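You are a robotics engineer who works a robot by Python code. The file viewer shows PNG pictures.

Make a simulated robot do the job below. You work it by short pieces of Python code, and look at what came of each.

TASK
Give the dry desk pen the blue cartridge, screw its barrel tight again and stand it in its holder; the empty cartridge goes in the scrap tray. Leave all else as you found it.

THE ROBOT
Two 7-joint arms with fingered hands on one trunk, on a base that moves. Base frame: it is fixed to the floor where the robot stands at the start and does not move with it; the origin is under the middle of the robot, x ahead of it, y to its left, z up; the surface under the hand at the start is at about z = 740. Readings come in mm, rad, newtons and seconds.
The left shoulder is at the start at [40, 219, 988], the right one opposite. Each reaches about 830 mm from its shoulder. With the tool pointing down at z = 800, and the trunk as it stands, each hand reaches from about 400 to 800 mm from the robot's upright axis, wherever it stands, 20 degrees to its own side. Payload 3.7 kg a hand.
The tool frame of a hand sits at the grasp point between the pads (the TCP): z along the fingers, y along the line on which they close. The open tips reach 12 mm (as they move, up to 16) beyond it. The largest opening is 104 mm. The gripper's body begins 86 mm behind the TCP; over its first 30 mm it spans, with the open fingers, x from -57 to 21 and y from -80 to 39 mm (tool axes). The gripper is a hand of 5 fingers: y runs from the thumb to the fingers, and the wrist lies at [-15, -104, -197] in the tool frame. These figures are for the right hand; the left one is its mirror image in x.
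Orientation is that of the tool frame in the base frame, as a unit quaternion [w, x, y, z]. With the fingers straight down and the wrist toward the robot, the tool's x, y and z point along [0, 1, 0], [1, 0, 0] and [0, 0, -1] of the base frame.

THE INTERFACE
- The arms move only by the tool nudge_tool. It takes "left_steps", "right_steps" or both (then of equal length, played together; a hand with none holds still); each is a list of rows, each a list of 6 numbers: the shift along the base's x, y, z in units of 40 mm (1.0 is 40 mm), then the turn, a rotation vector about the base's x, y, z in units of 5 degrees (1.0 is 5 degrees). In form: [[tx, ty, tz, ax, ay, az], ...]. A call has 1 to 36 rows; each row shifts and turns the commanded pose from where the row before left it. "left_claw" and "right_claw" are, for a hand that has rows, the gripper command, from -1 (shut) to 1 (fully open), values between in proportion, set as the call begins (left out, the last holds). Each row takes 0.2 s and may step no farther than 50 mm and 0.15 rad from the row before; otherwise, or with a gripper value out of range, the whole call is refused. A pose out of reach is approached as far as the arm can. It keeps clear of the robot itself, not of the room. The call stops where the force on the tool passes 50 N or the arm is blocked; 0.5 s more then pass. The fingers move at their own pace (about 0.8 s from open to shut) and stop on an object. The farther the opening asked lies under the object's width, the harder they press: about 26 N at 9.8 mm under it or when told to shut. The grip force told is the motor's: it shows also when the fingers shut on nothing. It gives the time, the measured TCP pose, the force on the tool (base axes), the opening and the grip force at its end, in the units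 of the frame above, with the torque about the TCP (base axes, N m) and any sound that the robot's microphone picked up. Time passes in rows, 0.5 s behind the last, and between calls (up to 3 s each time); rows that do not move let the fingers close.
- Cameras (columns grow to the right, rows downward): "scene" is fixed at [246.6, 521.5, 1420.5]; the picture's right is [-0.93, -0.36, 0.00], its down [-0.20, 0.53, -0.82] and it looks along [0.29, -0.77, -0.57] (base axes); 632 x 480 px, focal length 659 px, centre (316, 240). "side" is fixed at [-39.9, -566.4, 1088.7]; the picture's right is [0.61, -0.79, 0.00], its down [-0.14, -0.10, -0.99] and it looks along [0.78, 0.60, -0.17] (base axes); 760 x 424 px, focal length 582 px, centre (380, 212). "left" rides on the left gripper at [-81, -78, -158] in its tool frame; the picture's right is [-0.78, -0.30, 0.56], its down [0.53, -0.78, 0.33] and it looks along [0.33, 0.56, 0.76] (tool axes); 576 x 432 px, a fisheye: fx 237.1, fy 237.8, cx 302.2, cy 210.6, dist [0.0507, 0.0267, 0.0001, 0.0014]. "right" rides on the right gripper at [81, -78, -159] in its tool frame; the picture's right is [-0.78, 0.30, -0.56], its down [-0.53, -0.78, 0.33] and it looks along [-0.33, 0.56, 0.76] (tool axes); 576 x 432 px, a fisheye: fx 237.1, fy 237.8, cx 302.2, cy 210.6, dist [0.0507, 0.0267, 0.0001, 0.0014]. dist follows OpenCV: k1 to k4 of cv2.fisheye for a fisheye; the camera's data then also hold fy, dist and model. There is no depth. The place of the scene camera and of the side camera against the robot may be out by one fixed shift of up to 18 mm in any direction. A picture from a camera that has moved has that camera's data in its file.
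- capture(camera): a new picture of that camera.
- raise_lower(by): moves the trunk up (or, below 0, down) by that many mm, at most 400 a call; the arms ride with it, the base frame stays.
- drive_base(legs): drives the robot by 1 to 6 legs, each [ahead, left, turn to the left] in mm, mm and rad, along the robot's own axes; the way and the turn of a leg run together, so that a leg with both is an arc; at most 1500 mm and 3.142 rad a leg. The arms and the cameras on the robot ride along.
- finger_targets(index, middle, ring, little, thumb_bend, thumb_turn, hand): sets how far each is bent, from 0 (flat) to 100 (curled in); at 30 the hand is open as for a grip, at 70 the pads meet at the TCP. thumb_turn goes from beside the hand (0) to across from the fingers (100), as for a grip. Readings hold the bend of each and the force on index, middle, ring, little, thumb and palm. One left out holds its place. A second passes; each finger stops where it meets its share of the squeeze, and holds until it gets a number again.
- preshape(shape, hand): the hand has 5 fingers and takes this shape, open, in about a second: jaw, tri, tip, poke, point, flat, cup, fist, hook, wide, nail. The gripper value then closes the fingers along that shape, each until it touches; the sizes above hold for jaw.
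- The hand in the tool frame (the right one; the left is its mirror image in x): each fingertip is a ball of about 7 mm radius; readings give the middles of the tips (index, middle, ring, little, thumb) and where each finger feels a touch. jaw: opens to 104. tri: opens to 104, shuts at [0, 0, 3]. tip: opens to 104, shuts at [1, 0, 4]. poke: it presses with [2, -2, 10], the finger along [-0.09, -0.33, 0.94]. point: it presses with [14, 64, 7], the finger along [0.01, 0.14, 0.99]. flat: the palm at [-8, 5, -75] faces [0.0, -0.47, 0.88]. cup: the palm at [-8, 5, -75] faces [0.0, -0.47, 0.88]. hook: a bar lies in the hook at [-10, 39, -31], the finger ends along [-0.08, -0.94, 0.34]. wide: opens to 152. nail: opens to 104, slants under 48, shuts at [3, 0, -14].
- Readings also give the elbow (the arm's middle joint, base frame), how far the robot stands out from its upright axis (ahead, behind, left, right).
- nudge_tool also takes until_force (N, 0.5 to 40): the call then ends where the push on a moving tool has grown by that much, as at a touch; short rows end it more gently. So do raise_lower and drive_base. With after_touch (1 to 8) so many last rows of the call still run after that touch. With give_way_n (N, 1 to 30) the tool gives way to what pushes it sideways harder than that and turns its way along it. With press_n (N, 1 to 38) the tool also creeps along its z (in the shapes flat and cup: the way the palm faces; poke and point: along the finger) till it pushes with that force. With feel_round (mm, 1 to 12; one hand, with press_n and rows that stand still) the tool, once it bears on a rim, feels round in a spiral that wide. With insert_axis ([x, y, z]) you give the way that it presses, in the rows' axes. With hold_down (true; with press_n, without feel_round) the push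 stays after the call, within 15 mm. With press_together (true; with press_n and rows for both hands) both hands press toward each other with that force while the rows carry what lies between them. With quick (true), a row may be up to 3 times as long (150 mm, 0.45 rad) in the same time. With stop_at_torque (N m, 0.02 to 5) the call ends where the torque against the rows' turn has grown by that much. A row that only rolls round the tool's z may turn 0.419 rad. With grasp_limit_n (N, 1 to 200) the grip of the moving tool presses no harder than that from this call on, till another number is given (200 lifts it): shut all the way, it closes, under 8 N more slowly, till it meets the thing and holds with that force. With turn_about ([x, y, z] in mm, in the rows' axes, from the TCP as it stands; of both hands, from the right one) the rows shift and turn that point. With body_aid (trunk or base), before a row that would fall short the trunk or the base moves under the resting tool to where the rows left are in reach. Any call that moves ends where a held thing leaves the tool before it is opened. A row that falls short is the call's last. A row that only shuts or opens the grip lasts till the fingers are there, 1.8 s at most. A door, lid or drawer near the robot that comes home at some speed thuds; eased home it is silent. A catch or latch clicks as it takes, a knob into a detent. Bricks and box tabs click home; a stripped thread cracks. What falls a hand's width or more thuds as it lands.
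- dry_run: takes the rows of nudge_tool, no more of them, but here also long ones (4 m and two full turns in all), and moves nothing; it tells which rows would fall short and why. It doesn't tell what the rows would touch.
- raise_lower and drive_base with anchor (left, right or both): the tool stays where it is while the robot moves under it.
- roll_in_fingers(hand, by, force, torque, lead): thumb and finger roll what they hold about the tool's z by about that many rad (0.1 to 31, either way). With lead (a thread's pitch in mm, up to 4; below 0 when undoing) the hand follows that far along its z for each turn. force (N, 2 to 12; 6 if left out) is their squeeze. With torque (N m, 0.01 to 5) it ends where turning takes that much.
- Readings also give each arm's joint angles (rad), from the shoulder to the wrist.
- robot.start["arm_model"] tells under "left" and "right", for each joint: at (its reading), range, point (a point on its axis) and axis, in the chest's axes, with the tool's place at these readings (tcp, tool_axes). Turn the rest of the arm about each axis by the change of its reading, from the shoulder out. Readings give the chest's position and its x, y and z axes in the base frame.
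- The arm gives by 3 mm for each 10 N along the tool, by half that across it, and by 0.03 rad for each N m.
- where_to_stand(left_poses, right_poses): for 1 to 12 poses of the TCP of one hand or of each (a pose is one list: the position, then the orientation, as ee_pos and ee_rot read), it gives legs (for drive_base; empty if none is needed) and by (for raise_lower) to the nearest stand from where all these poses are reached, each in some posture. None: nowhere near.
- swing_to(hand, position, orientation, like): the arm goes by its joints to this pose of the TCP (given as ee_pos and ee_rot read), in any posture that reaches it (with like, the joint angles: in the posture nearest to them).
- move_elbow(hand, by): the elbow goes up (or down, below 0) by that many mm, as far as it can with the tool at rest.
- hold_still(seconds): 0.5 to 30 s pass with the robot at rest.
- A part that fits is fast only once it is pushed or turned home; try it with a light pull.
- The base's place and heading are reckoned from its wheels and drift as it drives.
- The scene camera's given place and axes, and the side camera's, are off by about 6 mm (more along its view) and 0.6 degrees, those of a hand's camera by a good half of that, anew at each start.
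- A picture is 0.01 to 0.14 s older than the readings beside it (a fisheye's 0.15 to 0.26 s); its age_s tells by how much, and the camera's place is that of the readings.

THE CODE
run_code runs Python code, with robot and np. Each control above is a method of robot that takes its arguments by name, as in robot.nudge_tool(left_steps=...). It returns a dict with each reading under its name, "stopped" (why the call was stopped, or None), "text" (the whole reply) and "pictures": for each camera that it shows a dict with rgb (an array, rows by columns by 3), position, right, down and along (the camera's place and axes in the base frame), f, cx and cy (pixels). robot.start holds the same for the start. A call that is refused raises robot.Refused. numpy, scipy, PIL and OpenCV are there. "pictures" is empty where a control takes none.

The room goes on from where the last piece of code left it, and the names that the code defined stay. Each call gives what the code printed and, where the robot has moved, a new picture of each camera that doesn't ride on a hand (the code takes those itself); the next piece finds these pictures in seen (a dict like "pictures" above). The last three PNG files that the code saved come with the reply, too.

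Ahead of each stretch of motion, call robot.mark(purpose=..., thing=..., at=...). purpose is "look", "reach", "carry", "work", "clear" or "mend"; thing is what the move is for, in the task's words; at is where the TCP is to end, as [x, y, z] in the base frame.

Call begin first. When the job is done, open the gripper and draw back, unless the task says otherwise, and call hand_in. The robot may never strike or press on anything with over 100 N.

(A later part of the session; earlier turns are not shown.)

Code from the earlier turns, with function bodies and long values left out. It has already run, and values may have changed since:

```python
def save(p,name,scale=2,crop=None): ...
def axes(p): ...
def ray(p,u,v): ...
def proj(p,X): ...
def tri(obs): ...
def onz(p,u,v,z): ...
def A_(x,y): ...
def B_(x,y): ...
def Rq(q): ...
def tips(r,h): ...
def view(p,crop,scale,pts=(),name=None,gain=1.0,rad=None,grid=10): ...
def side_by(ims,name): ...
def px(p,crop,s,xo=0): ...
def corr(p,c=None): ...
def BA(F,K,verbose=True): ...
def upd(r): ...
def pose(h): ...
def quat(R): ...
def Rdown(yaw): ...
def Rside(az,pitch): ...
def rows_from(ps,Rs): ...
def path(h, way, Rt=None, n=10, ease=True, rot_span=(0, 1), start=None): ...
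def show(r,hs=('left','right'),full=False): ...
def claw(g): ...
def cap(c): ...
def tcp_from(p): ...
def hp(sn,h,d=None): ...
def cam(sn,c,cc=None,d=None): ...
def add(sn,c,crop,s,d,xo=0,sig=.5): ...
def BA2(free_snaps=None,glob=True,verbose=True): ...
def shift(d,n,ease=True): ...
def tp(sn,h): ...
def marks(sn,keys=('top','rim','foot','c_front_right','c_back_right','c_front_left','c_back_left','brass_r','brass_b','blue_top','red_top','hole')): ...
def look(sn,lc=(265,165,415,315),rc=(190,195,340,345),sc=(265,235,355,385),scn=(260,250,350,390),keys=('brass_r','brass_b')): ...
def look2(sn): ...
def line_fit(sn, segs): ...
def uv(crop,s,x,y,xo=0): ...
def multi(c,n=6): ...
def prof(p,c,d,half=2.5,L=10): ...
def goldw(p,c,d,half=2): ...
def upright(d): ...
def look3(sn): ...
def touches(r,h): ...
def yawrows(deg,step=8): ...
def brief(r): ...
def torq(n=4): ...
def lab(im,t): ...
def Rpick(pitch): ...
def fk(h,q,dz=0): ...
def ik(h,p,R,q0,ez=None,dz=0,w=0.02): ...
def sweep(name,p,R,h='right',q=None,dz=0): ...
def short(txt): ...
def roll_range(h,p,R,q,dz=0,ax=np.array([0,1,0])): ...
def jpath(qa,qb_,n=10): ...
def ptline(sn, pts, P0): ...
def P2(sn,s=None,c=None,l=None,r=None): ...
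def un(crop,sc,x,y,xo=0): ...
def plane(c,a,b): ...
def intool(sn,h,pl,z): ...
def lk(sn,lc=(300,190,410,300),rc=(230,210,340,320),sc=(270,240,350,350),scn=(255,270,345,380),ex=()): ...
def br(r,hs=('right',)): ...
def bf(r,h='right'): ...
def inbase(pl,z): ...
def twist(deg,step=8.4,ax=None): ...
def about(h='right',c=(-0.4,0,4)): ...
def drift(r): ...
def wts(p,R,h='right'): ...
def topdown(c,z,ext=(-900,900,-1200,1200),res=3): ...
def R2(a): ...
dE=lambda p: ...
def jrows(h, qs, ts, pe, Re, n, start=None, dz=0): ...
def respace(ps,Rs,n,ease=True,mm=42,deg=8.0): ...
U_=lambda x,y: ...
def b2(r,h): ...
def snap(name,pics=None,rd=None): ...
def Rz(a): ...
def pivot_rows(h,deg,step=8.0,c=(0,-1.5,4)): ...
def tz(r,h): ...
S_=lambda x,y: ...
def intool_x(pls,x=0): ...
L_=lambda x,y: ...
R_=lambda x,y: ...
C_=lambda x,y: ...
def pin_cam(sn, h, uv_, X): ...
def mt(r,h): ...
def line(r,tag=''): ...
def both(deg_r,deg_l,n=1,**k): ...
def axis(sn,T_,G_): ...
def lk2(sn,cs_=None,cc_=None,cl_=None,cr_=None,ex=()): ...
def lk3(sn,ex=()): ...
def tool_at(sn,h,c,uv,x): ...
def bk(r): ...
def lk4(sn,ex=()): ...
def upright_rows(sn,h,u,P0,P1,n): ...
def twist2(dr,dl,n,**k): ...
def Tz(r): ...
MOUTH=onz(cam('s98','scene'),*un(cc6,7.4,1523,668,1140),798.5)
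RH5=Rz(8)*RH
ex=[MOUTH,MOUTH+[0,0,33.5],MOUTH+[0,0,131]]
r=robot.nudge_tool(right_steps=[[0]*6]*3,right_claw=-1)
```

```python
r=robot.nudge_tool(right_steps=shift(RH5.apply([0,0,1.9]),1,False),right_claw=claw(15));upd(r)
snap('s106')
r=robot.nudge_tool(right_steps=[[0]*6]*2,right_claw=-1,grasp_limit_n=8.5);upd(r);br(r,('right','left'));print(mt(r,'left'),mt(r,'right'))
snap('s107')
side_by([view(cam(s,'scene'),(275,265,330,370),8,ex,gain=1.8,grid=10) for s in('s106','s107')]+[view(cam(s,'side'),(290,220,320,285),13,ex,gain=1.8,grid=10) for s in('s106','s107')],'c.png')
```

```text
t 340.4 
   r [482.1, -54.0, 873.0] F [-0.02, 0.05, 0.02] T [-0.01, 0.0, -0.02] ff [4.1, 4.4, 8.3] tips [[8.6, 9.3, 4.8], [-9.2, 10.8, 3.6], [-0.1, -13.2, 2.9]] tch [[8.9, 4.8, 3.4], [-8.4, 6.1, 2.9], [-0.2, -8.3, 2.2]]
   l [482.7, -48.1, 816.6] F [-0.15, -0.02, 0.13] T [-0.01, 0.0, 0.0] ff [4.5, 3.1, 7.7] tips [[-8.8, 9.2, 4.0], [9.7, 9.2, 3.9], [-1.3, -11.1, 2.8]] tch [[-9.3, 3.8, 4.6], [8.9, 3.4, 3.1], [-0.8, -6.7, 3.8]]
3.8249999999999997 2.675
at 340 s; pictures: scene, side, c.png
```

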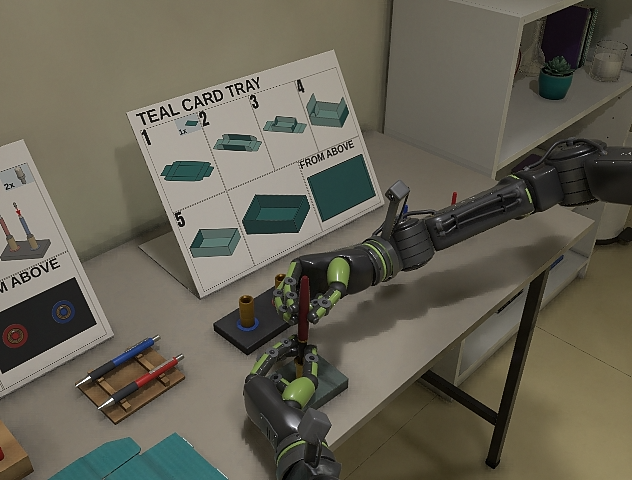

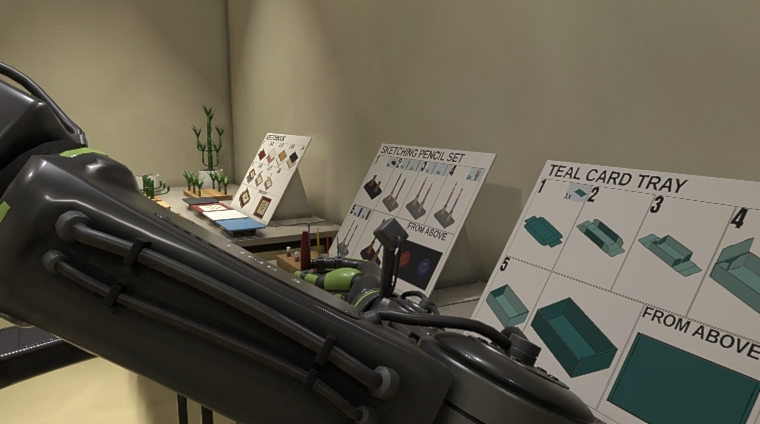

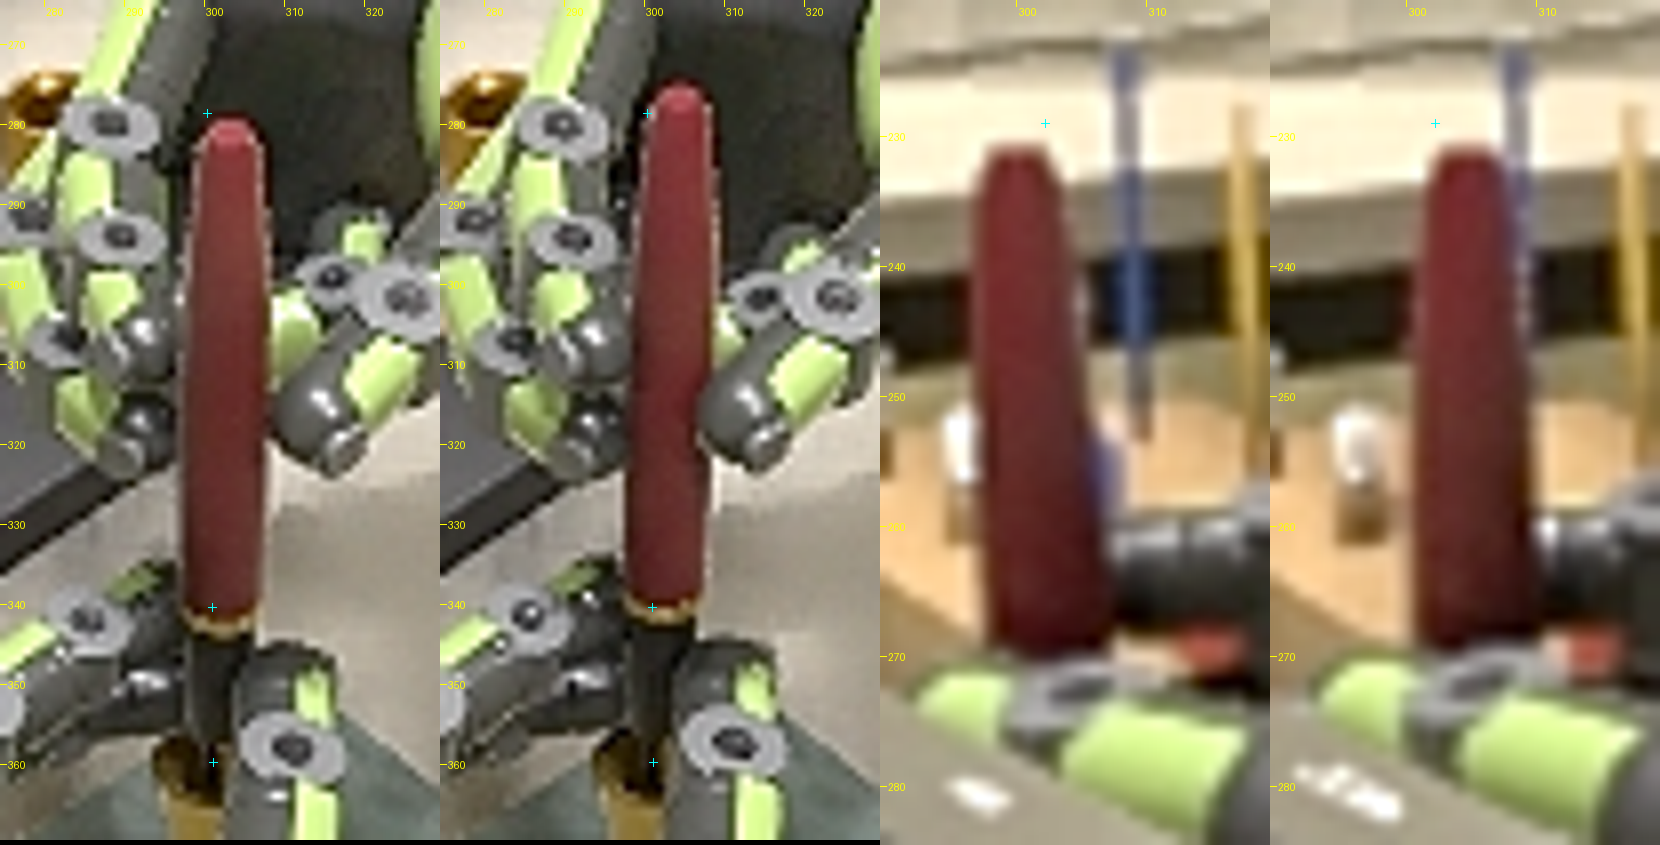

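```python
r=robot.nudge_tool(right_steps=shift(RH5.apply([0,-0.3,-1.0]),1,False),right_claw=claw(15));upd(r)
r=robot.nudge_tool(right_steps=[[0]*6]*2,right_claw=-1);upd(r);br(r,('right','left'));print(mt(r,'left'),mt(r,'right'))
snap('s108')
side_by([view(cam(s,'scene'),(275,265,330,370),8,ex,gain=1.8,grid=10) for s in('s108',)]+[view(cam(s,'side'),(290,220,320,285),13,ex,gain=1.8,grid=10) for s in('s108',)]+[view(cam('s108','left'),(270,190,400,310),7,list(tp('s108','left')[[0,1,4]]),gain=1.8,grid=20)],'c.png')
```

```text
t 342.4 
   r [480.7, -55.1, 872.1] F [0.22, -0.09, -0.08] T [-0.01, 0.01, -0.03] ff [3.8, 5.0, 8.5] tips [[8.5, 11.0, 3.4], [-9.9, 11.0, 4.8], [0.0, -12.8, 3.0]] tch [[8.8, 5.7, 5.5], [-8.7, 7.1, 5.1], [-0.4, -6.6, 4.4]]
   l [482.5, -47.8, 816.8] F [-0.49, 0.41, 0.22] T [0.02, -0.04, -0.01] ff [3.9, 3.0, 7.5] tips [[-8.9, 8.5, 4.9], [7.1, 10.0, 4.2], [0.6, -12.7, 2.5]] tch [[-8.3, 4.2, 4.1], [7.4, 4.6, 3.9], [-0.7, -7.0, 4.2]]
4.1 4.85
at 342 s; pictures: scene, side, c.png
```

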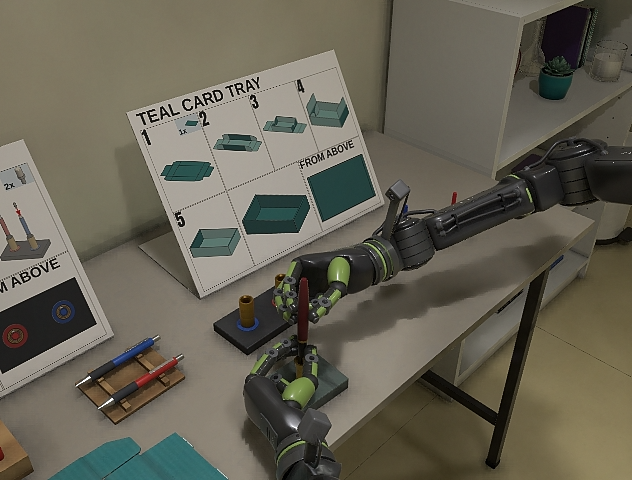

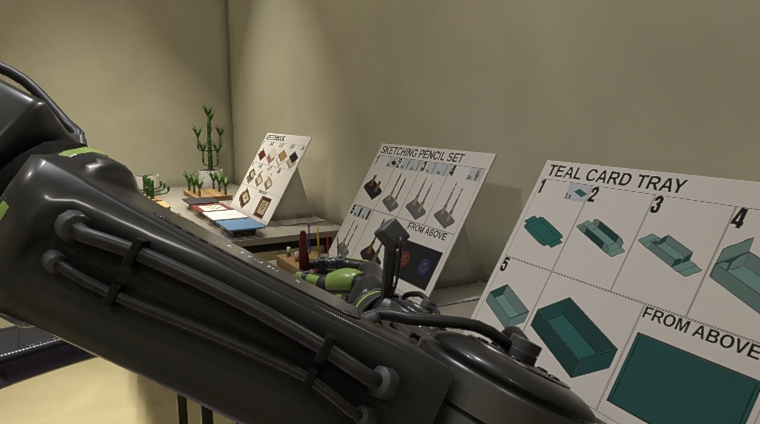

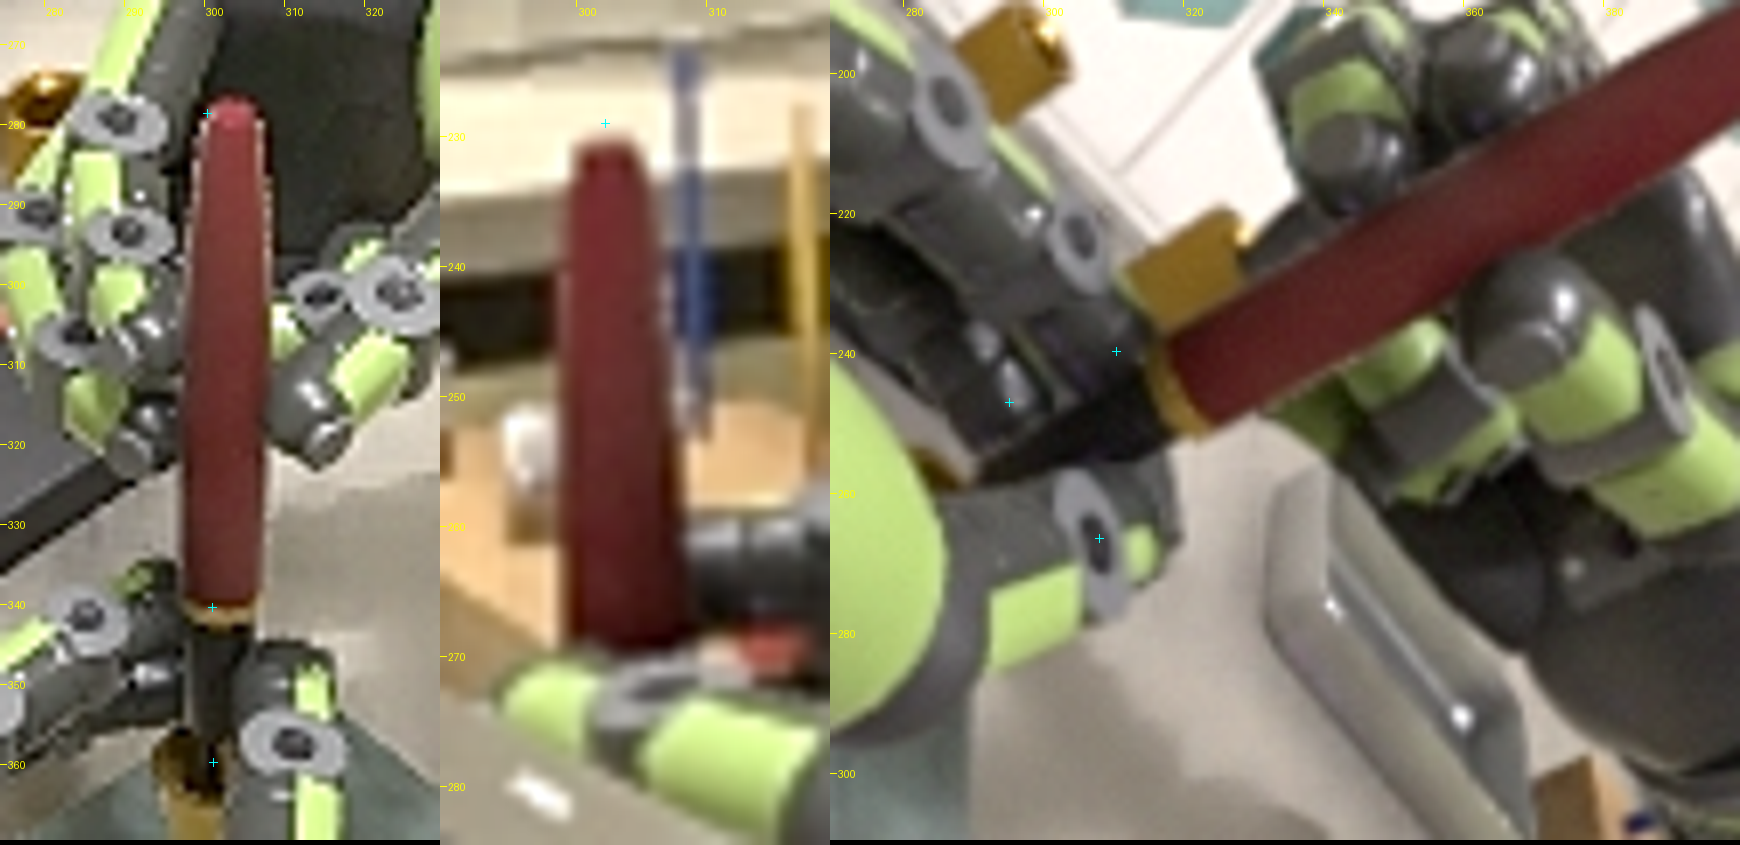

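```python
robot.mark(purpose='work',thing='desk pen barrel (break the thread loose)',at=[481,-55,872])
def line2(r,tag=''):
    s='%s t%.1f T %.3f'%(tag,r['time_s'],(r['left_torque'][2]-r['right_torque'][2])/2)
    for h in('left','right'):
        t=touches(r,h) or [None]*5;T=r[h+'_fingertips']
        s+='\n    %s m %.2f Tz %.2f F %s ff %s tch %s tips %s'%(h[0],mt(r,h),r[h+'_torque'][2],np.round(r[h+'_contact_force'],1).tolist(),[r[h+'_finger forces'][i] for i in(0,1,4)],[t[i] for i in(0,1,4)],[T[i] for i in(0,1,4)])
    for l in r['text'].split('\n'):
        if 'heard' in l: s+=' '+l
    print(s,r.get('stopped') or '')
TW=0;ms=[4.85]
for k in range(5):
    r=both(2,-2,1,grasp_limit_n=12);TW+=4;line2(r,str(TW));ms.append(mt(r,'right'))
    if ms[-1]>5.5 or abs(mt(r,'left')-3.5)>1.4 or np.mean(ms[-2:])<4.05: break
```

```text
4 t343.2 T 0.025
    l m 3.00 Tz 0.02 F [-0.5, -0.8, 1.7] ff [6.1, 5.4, 11.7] tch [[-8.1, 4.3, 3.5], [8.7, 4.4, 2.9], [0.5, -5.8, 2.8]] tips [[-9.1, 8.4, 4.2], [9.0, 9.0, 4.3], [0.6, -12.7, 2.5]]
    r m 4.52 Tz -0.03 F [0.5, 0.2, 0.3] ff [5.4, 6.6, 11.5] tch [[8.3, 5.9, 4.6], [-8.5, 6.3, 5.3], [-1.1, -7.3, 4.1]] tips [[8.8, 9.9, 3.5], [-9.5, 11.0, 3.9], [-1.0, -13.2, 3.5]] 
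8 t343.8 T 0.010
    l m 3.22 Tz 0.03 F [-0.2, -0.4, -0.1] ff [6.4, 5.2, 11.4] tch [[-8.6, 4.8, 4.5], [8.7, 3.7, 2.8], [-0.1, -6.2, 2.8]] tips [[-8.8, 9.2, 3.6], [9.0, 9.0, 4.3], [0.6, -12.7, 2.5]]
    r m 3.60 Tz 0.01 F [0.2, -0.5, 0.5] ff [6.0, 6.2, 12.2] tch [[9.2, 5.0, 3.2], [-8.2, 6.4, 4.6], [-0.5, -7.3, 3.3]] tips [[8.8, 9.9, 3.5], [-9.5, 11.0, 3.9], [-1.0, -13.2, 3.5]] 
12 t344.4 T 0.025
    l m 2.92 Tz 0.03 F [-0.7, -1.2, 0.4] ff [6.1, 5.4, 11.8] tch [[-9.6, 4.1, 3.5], [9.1, 3.8, 3.4], [0.1, -5.9, 2.4]] tips [[-8.4, 7.9, 4.5], [9.0, 9.0, 4.3], [0.6, -12.7, 2.5]]
    r m 3.72 Tz -0.02 F [0.1, 0.1, 0.4] ff [5.8, 6.7, 12.0] tch [[9.6, 5.3, 3.0], [-9.8, 5.9, 4.1], [-0.4, -7.4, 3.9]] tips [[8.8, 9.9, 3.5], [-9.5, 11.0, 3.9], [-1.0, -13.2, 3.5]]
at 344 s; pictures: scene, side
```

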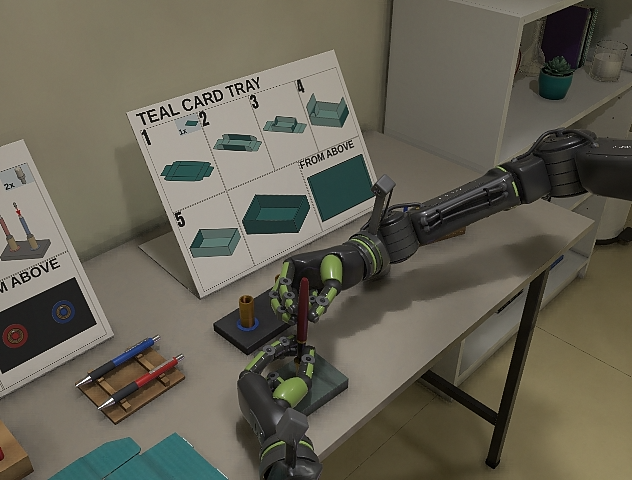

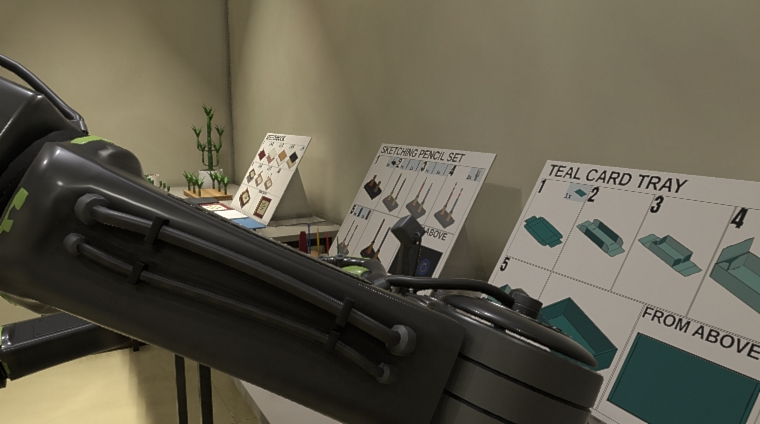

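```python
r=both(-4,4,5);TW-=8;line2(r,'back')
ok=3.0<mt(r,'left')<4.5 and 3.3<mt(r,'right')<5.0
if ok:
    r=both(0,0,1,grasp_limit_n=200,left_claw=-1,right_claw=-1);line2(r,'firm')
    ok=2.6<mt(r,'left')<4.6 and 2.9<mt(r,'right')<5.1 and min(r['left_finger_force'],r['right_finger_force'])>19
    if ok:
        r=both(13,-13,2);TW+=26;line2(r,'twist')
    r=both(0,0,1,grasp_limit_n=8);line2(r,'eased')
snap('s109')
side_by([view(cam('s109','scene'),(265,265,340,385),7,ex,gain=1.8,grid=10),view(cam('s109','left'),(270,170,430,310),6,list(tp('s109','left')[[0,1,4]]),gain=1.8,grid=20)],'c.png')
```

```text
back t345.8 T -0.025
    l m 3.17 Tz 0.00 F [-1.0, 0.5, -0.8] ff [5.9, 5.2, 12.3] tch [[-9.0, 3.9, 3.6], [9.3, 4.3, 3.1], [0.4, -6.9, 3.0]] tips [[-8.4, 7.9, 4.5], [9.0, 9.0, 4.3], [0.6, -12.7, 2.5]]
    r m 3.70 Tz 0.05 F [0.6, -1.3, 0.5] ff [6.2, 6.3, 12.1] tch [[8.9, 5.6, 3.6], [-8.7, 6.6, 4.4], [0.1, -7.8, 3.4]] tips [[8.8, 9.9, 3.5], [-9.5, 11.0, 3.9], [0.0, -12.5, 3.1]] 
firm t346.4 T 0.015
    l m 3.17 Tz 0.02 F [-0.9, 2.5, -0.5] ff [14.4, 11.4, 27.7] tch [[-11.2, 4.2, 3.9], [8.8, 3.5, 2.8], [-0.6, -5.9, 3.0]] tips [[-10.8, 8.1, 3.5], [9.0, 9.0, 4.3], [0.2, -10.4, 3.9]]
    r m 4.50 Tz -0.01 F [0.9, -0.8, 1.8] ff [11.5, 13.4, 23.9] tch [[9.2, 6.4, 5.5], [-10.5, 7.3, 4.7], [-1.1, -7.1, 3.9]] tips [[8.8, 9.9, 3.5], [-10.6, 11.3, 3.7], [-0.7, -11.9, 2.4]] 
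twist t347.4 T 0.040
    l m 2.50 Tz 0.04 F [-1.9, -0.1, 0.5] ff [12.1, 13.0, 27.3] tch [[-8.9, 2.7, 2.7], [6.6, 3.4, 3.7], [-0.7, -6.4, 1.8]] tips [[-9.9, 7.7, 4.4], [5.9, 7.8, 3.6], [-0.1, -11.8, 3.3]]
    r m 4.67 Tz -0.04 F [1.5, 0.6, 2.6] ff [11.1, 15.8, 25.1] tch [[10.7, 5.1, 5.6], [-14.6, 6.2, 5.5], [-0.6, -7.8, 3.8]] tips [[9.9, 8.9, 3.8], [-13.4, 10.3, 3.6], [-1.3, -13.3, 3.6]] 
eased t348.1 T 0.035
    l m 2.77 Tz 0.05 F [-2.1, -0.3, 0.3] ff [6.0, 5.1, 13.4] tch [[-7.7, 2.9, 3.4], [7.9, 4.5, 3.1], [0.5, -6.6, 2.3]] tips [[-8.6, 6.2, 4.0], [7.9, 9.3, 4.7], [-0.2, -12.5, 2.7]]
    r m 4.47 Tz -0.02 F [-0.3, -1.2, 1.3] ff [6.2, 7.1, 12.5] tch [[8.1, 7.0, 4.7], [-8.8, 6.9, 5.2], [-1.0, -7.2, 4.0]] tips [[8.5, 10.5, 3.9], [-9.1, 11.1, 5.7], [-1.5, -12.1, 3.5]]
at 348 s; pictures: scene, side, c.png
```

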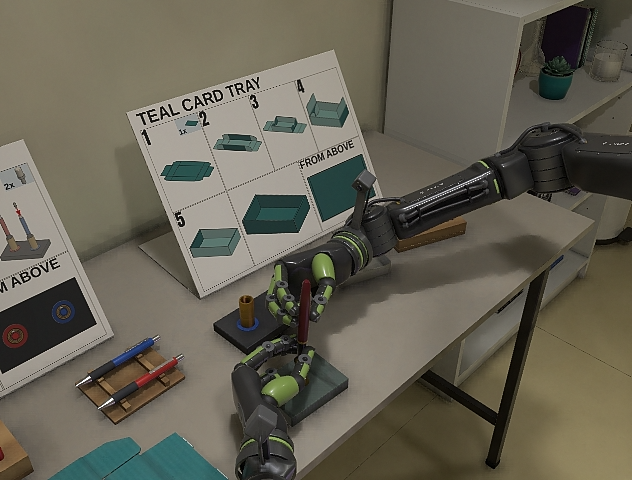

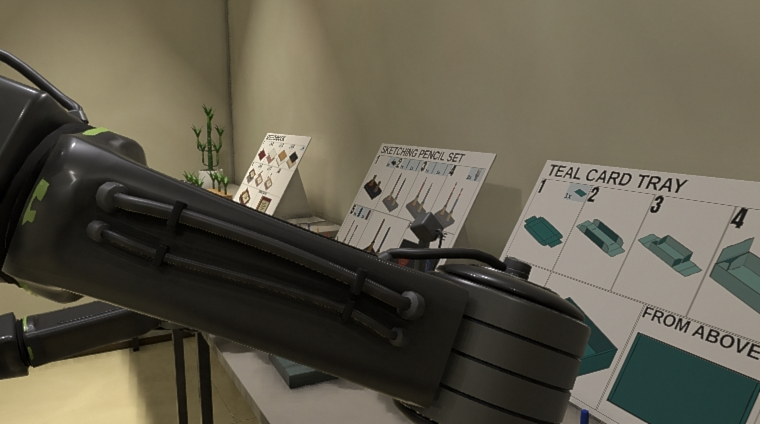

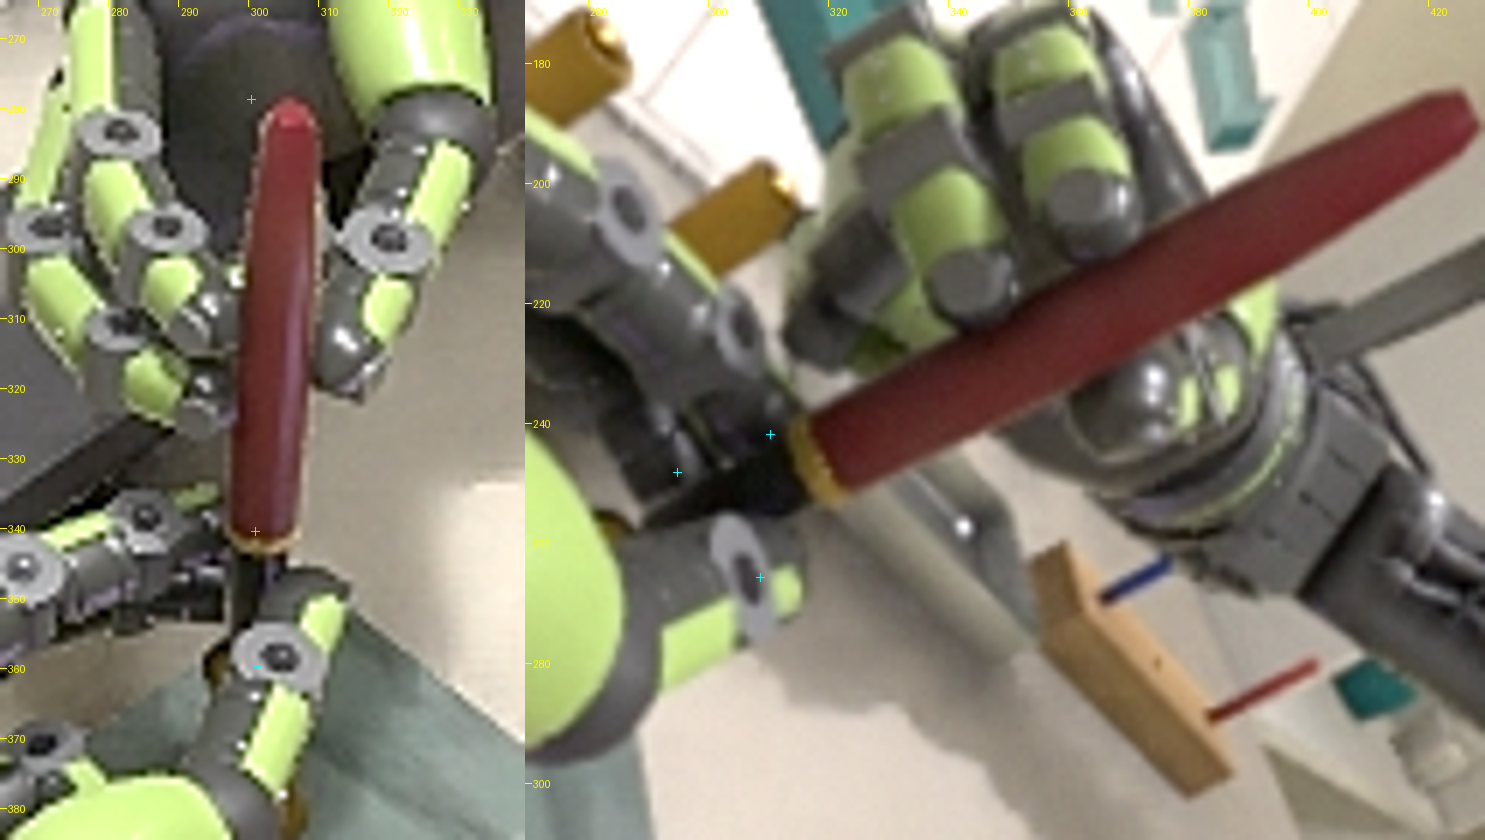

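```python
for k in range(3):
    r=both(7,-7,2,grasp_limit_n=13);TW+=14;line2(r,str(TW))
    if mt(r,'right')>5.3 or mt(r,'right')<2 or abs(mt(r,'left')-3.3)>1.4: break
print(r['right_joint angles'],r['left_joint angles'])
snap('s110')
side_by([view(cam('s110','scene'),(265,265,340,385),7,ex,gain=1.8,grid=10),view(cam('s110','left'),(270,170,430,310),6,list(tp('s110','left')[[0,1,4]]),gain=1.8,grid=20)],'c.png')
```

```text
44 t349.0 T 0.075
    l m 2.90 Tz 0.04 F [-2.7, 0.3, 1.2] ff [5.0, 6.2, 14.1] tch [[-6.6, 3.2, 2.8], [9.4, 4.2, 3.0], [-0.2, -7.3, 2.9]] tips [[-8.6, 6.2, 4.0], [8.8, 7.6, 4.6], [-0.2, -12.5, 2.7]]
    r m 4.47 Tz -0.11 F [2.7, -1.0, -0.3] ff [6.3, 7.7, 12.4] tch [[7.7, 5.8, 5.0], [-8.3, 6.7, 5.1], [-1.5, -6.8, 3.9]] tips [[8.7, 10.2, 3.8], [-7.9, 11.1, 5.6], [-1.5, -12.1, 3.5]] 
58 t349.9 T 0.025
    l m 2.48 Tz 0.03 F [-2.6, -0.1, 1.5] ff [5.0, 5.3, 13.6] tch [[-7.0, 2.3, 3.1], [9.1, 3.5, 2.2], [-0.9, -7.3, 2.3]] tips [[-8.6, 6.2, 4.0], [8.8, 7.6, 4.6], [-0.2, -12.5, 2.7]]
    r m 4.80 Tz -0.02 F [2.1, -1.2, -0.7] ff [6.6, 7.7, 13.2] tch [[8.0, 6.1, 4.8], [-8.6, 7.6, 6.4], [-0.3, -6.6, 4.0]] tips [[8.6, 10.0, 3.8], [-8.5, 11.9, 5.5], [-1.5, -12.1, 3.5]] 
72 t350.6 T 0.000
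    l m 2.15 Tz 0.00 F [-5.5, 1.8, 0.8] ff [5.0, 5.3, 14.9] tch [[-7.0, 3.6, 2.2], [9.5, 3.1, 2.8], [-0.7, -6.7, 1.8]] tips [[-8.6, 6.2, 4.0], [8.8, 7.6, 4.6], [-0.2, -12.5, 2.7]]
    r m 4.35 Tz 0.00 F [1.7, 0.9, -0.6] ff [6.4, 7.7, 13.2] tch [[9.8, 5.5, 4.3], [-8.8, 6.9, 5.1], [-0.8, -7.7, 4.0]] tips [[8.6, 10.0, 3.8], [-9.2, 10.9, 4.6], [-1.5, -12.1, 3.5]] 
[1.157, 0.588, -1.51, 1.044, -0.101, 1.237, 2.794] [0.616, 0.161, -0.49, 1.073, 1.969, -1.208, 0.005]
at 351 s; pictures: scene, side, c.png
```

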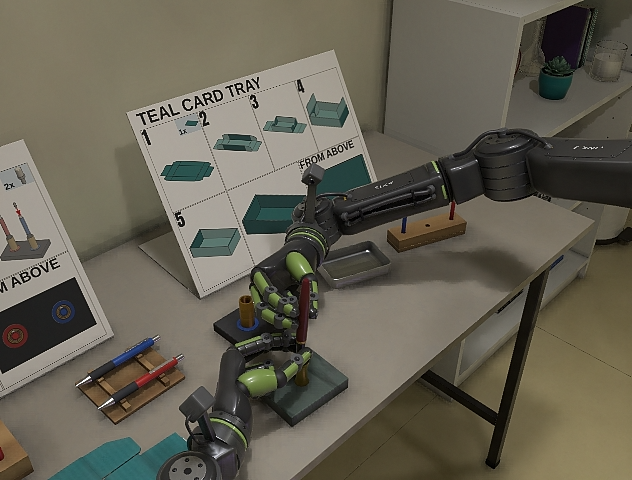

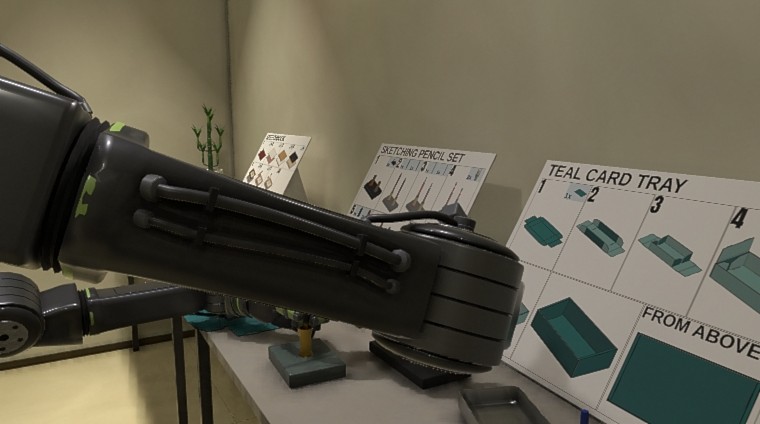

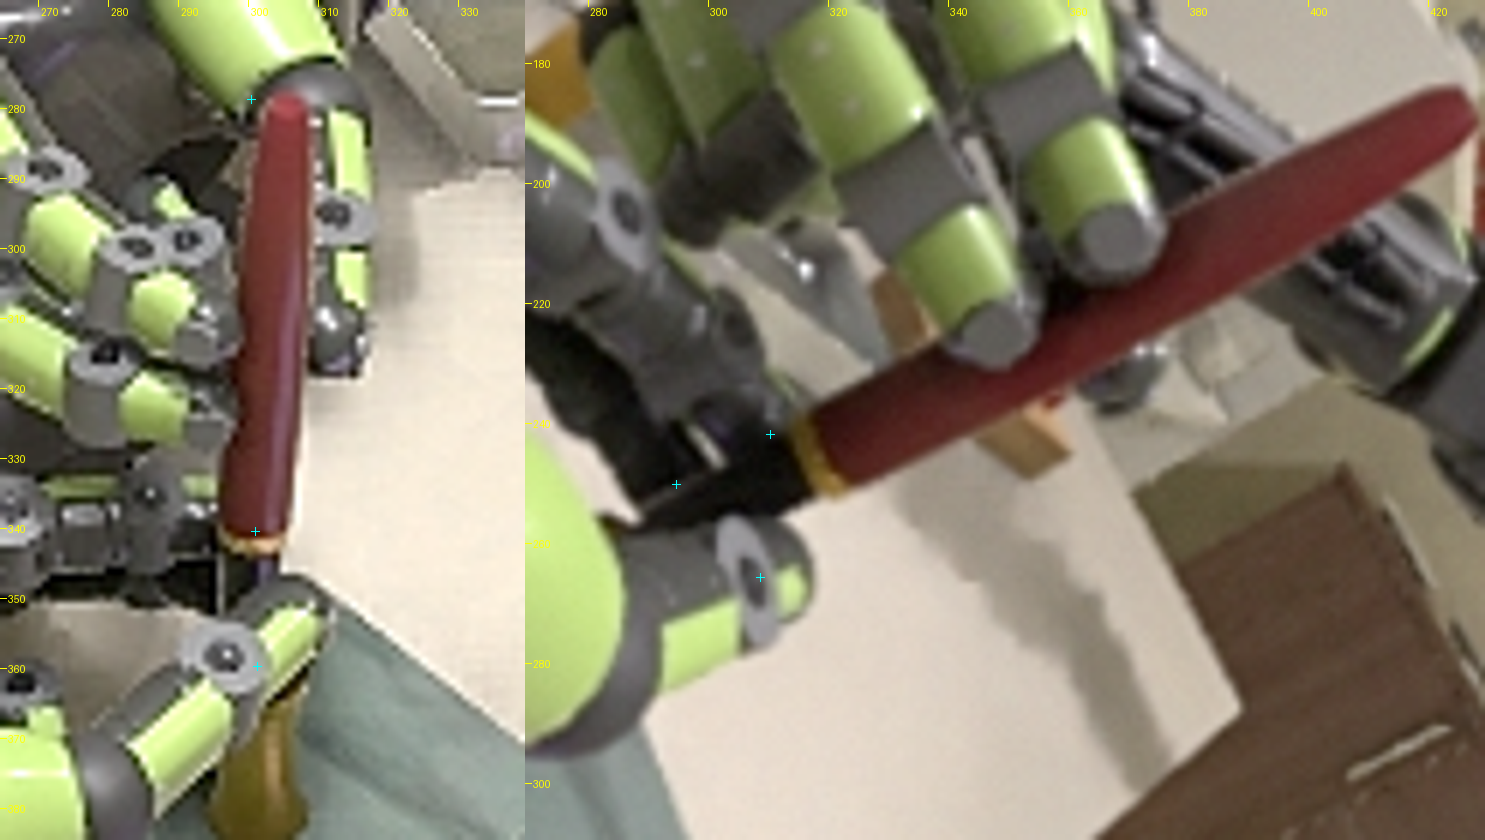

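```python
robot.mark(purpose='clear',thing='desk pen section',at=[490,-5,812])
p,R=pose('left')
RLP=Rside(-90,18)
PL2=np.array([MOUTH[0]-0.7,MOUTH[1]+4.2,806.8])
rows=[[0]*6]+path('left',[p+R.apply([0,0,-22]),PL2+RLP.apply([0,0,-42])],RLP,n=8,rot_span=(.25,1))
r=robot.nudge_tool(left_steps=rows,right_steps=[[0]*6]*9,left_claw=claw(34),grasp_limit_n=7.5);upd(r);br(r,('right','left'));print(mt(r,'right'))
snap('s111')
cl7=(270,150,470,320);cc7=(265,265,340,385);cr7=(190,170,350,330)
side_by([view(cam('s111','left'),cl7,5,ex,gain=1.8,grid=20),view(cam('s111','scene'),cc7,7,ex,gain=1.8,grid=10)],'b.png')
side_by([view(cam('s111','right'),cr7,5,ex,gain=1.8,grid=20),view(cam('s111','side'),(270,290,340,370),10,ex,gain=1.8,grid=10)],'c.png')
```

```text
t 354.5 
   r [483.3, -53.3, 873.9] F [0.1, -0.3, -0.3] T [0.0, -0.02, 0.0] ff [4.0, 4.7, 8.7] tips [[9.0, 11.0, 4.2], [-8.1, 10.8, 4.0], [0.1, -12.5, 2.9]] tch [[8.8, 5.6, 4.9], [-8.0, 5.5, 4.9], [-0.5, -8.0, 3.4]]
   l [483.1, -3.7, 821.1] F [-0.5, -0.1, -1.1] T [0.01, -0.02, -0.01] ff [0.0, 0.0, 0.0] tips [[-7.8, 24.3, 4.4], [8.3, 23.9, 4.2], [-0.3, -25.3, 3.0]] tch []
4.15
at 354 s; pictures: scene, side, b.png, c.png
```

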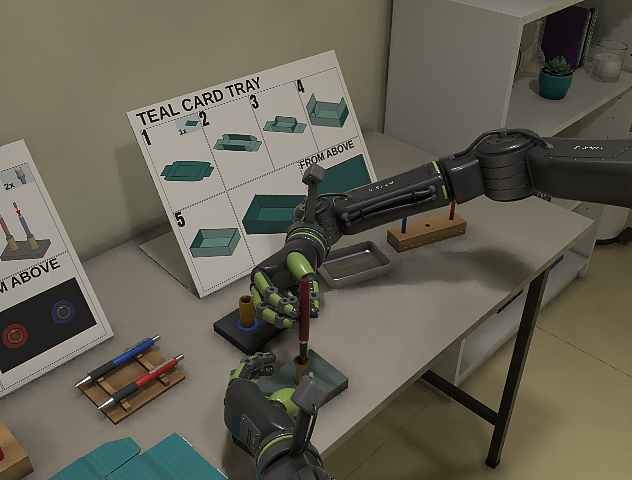

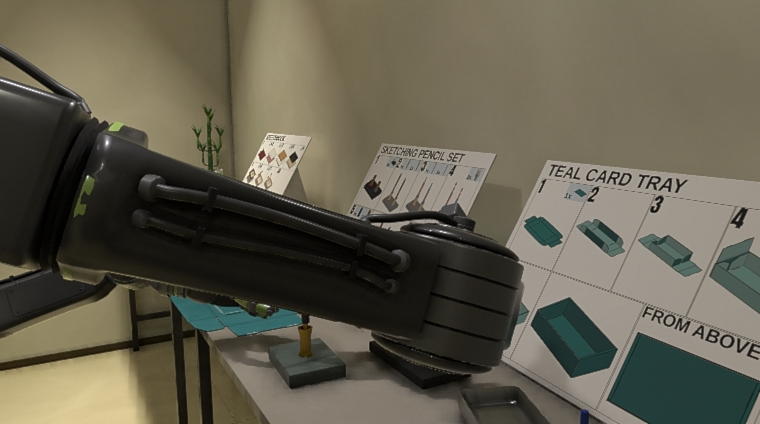

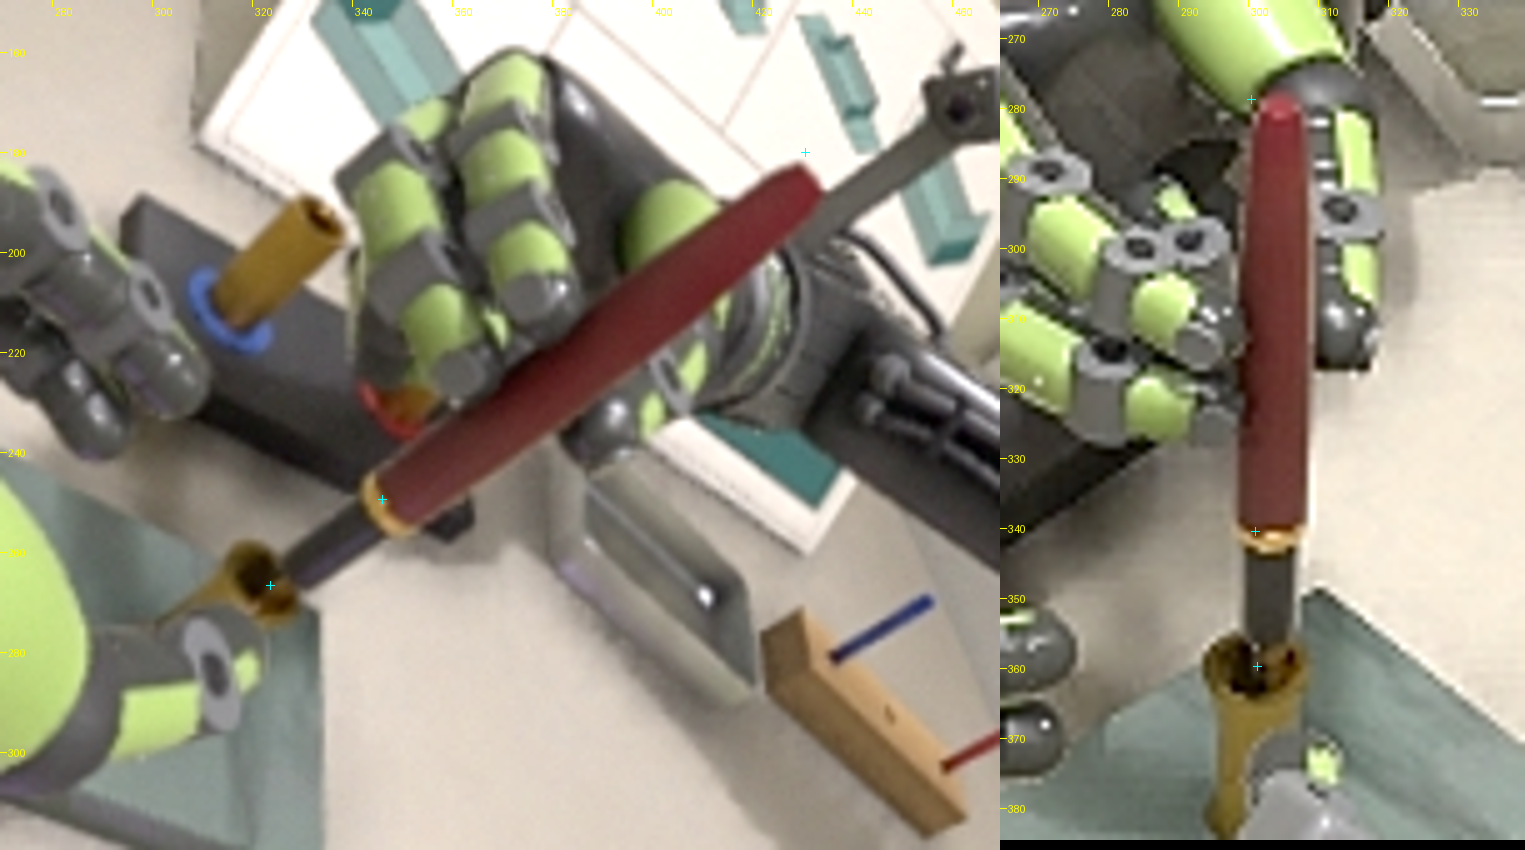

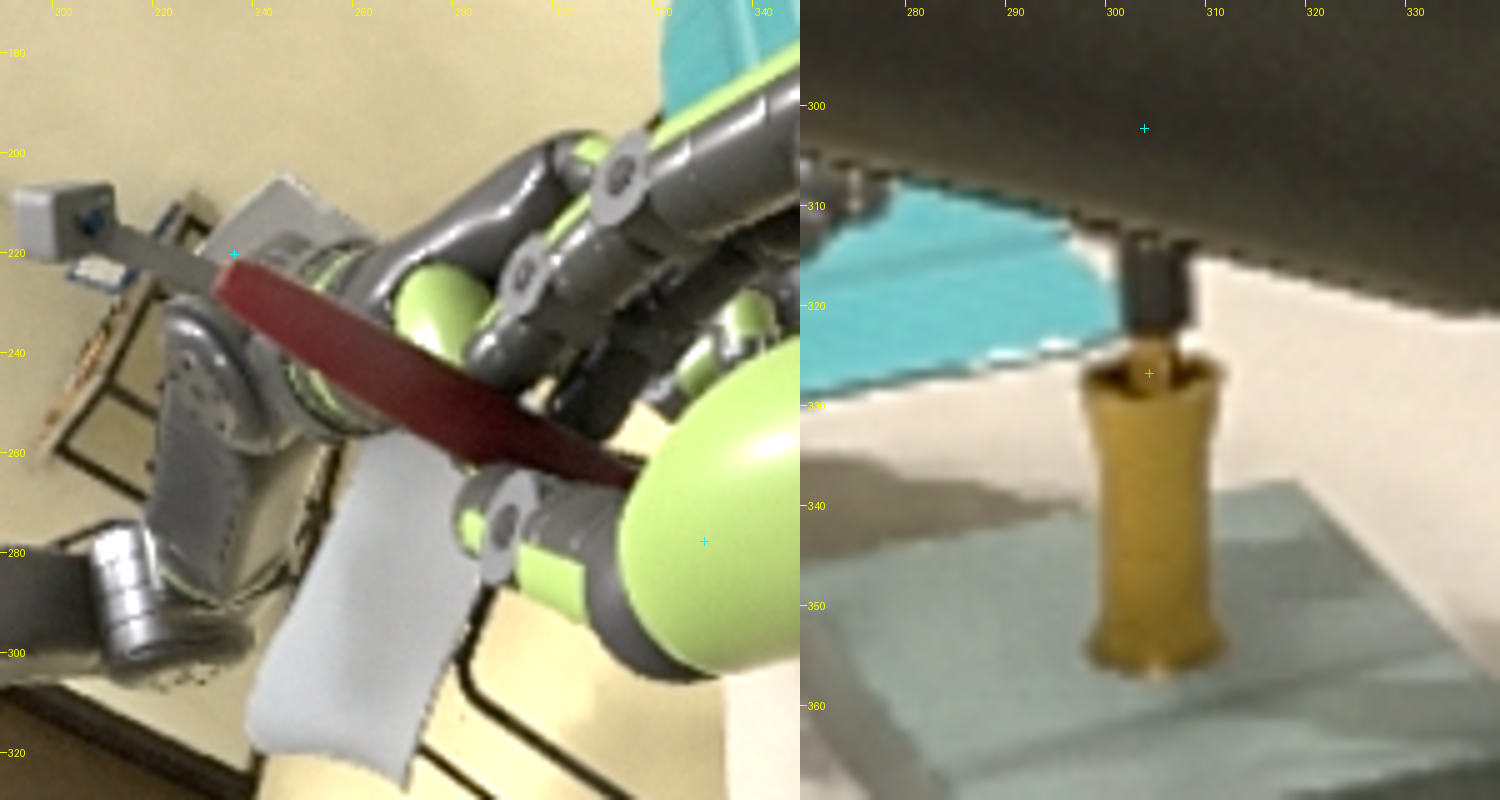

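```python
MOUTH=np.array([482.9,-50.3,798.5])
robot.mark(purpose='carry',thing='desk pen into its holder',at=[486,-51,853])
rr=upright_rows('s111','right',(-2.2,-0.9,123),(481.0,-52.2,804),(482.9,-50.3,801.5),2)+shift([0,0,-12],3,False)+shift([0,0,-9],4,False)
r=robot.nudge_tool(right_steps=rr,until_force=2.0);upd(r);br(r)
r=robot.preshape(shape='tip',hand='left');upd(r);b2(r,'left')
snap('s112');ex=[MOUTH,MOUTH+[0,0,11.5],MOUTH+[0,0,109]]
side_by([view(cam('s112','left'),cl7,5,ex,gain=1.8,grid=20),view(cam('s112','scene'),cc7,7,ex,gain=1.8,grid=10),view(cam('s112','side'),(285,300,325,370),12,ex,gain=1.8,grid=10)],'b.png')
```

```text
t 357.1 stopped in row 9 (right hand): the force on the tool changed by as much as was asked; the commanded pose now lies on the row's line, as far along as the tool got
   r [484.8, -49.5, 851.4] F [-0.1, 0.2, 1.0] T [-0.04, -0.02, 0.01] ff [3.2, 4.7, 8.1] tips [[9.0, 11.0, 4.2], [-8.1, 10.8, 4.0], [0.1, -12.5, 2.9]] tch [[9.3, 6.3, 4.2], [-7.3, 5.6, 5.2], [-0.3, -7.8, 4.2]]
t 357.9  l [481.4, -3.1, 820.7] F [0.5, -0.5, -0.2] T [0.02, -0.01, 0.02] ff [0.1, 0.0] tips [[-1.2, 59.4, 2.5], [-0.1, -59.5, 1.8]] tch [] []
at 358 s; pictures: scene, side
```

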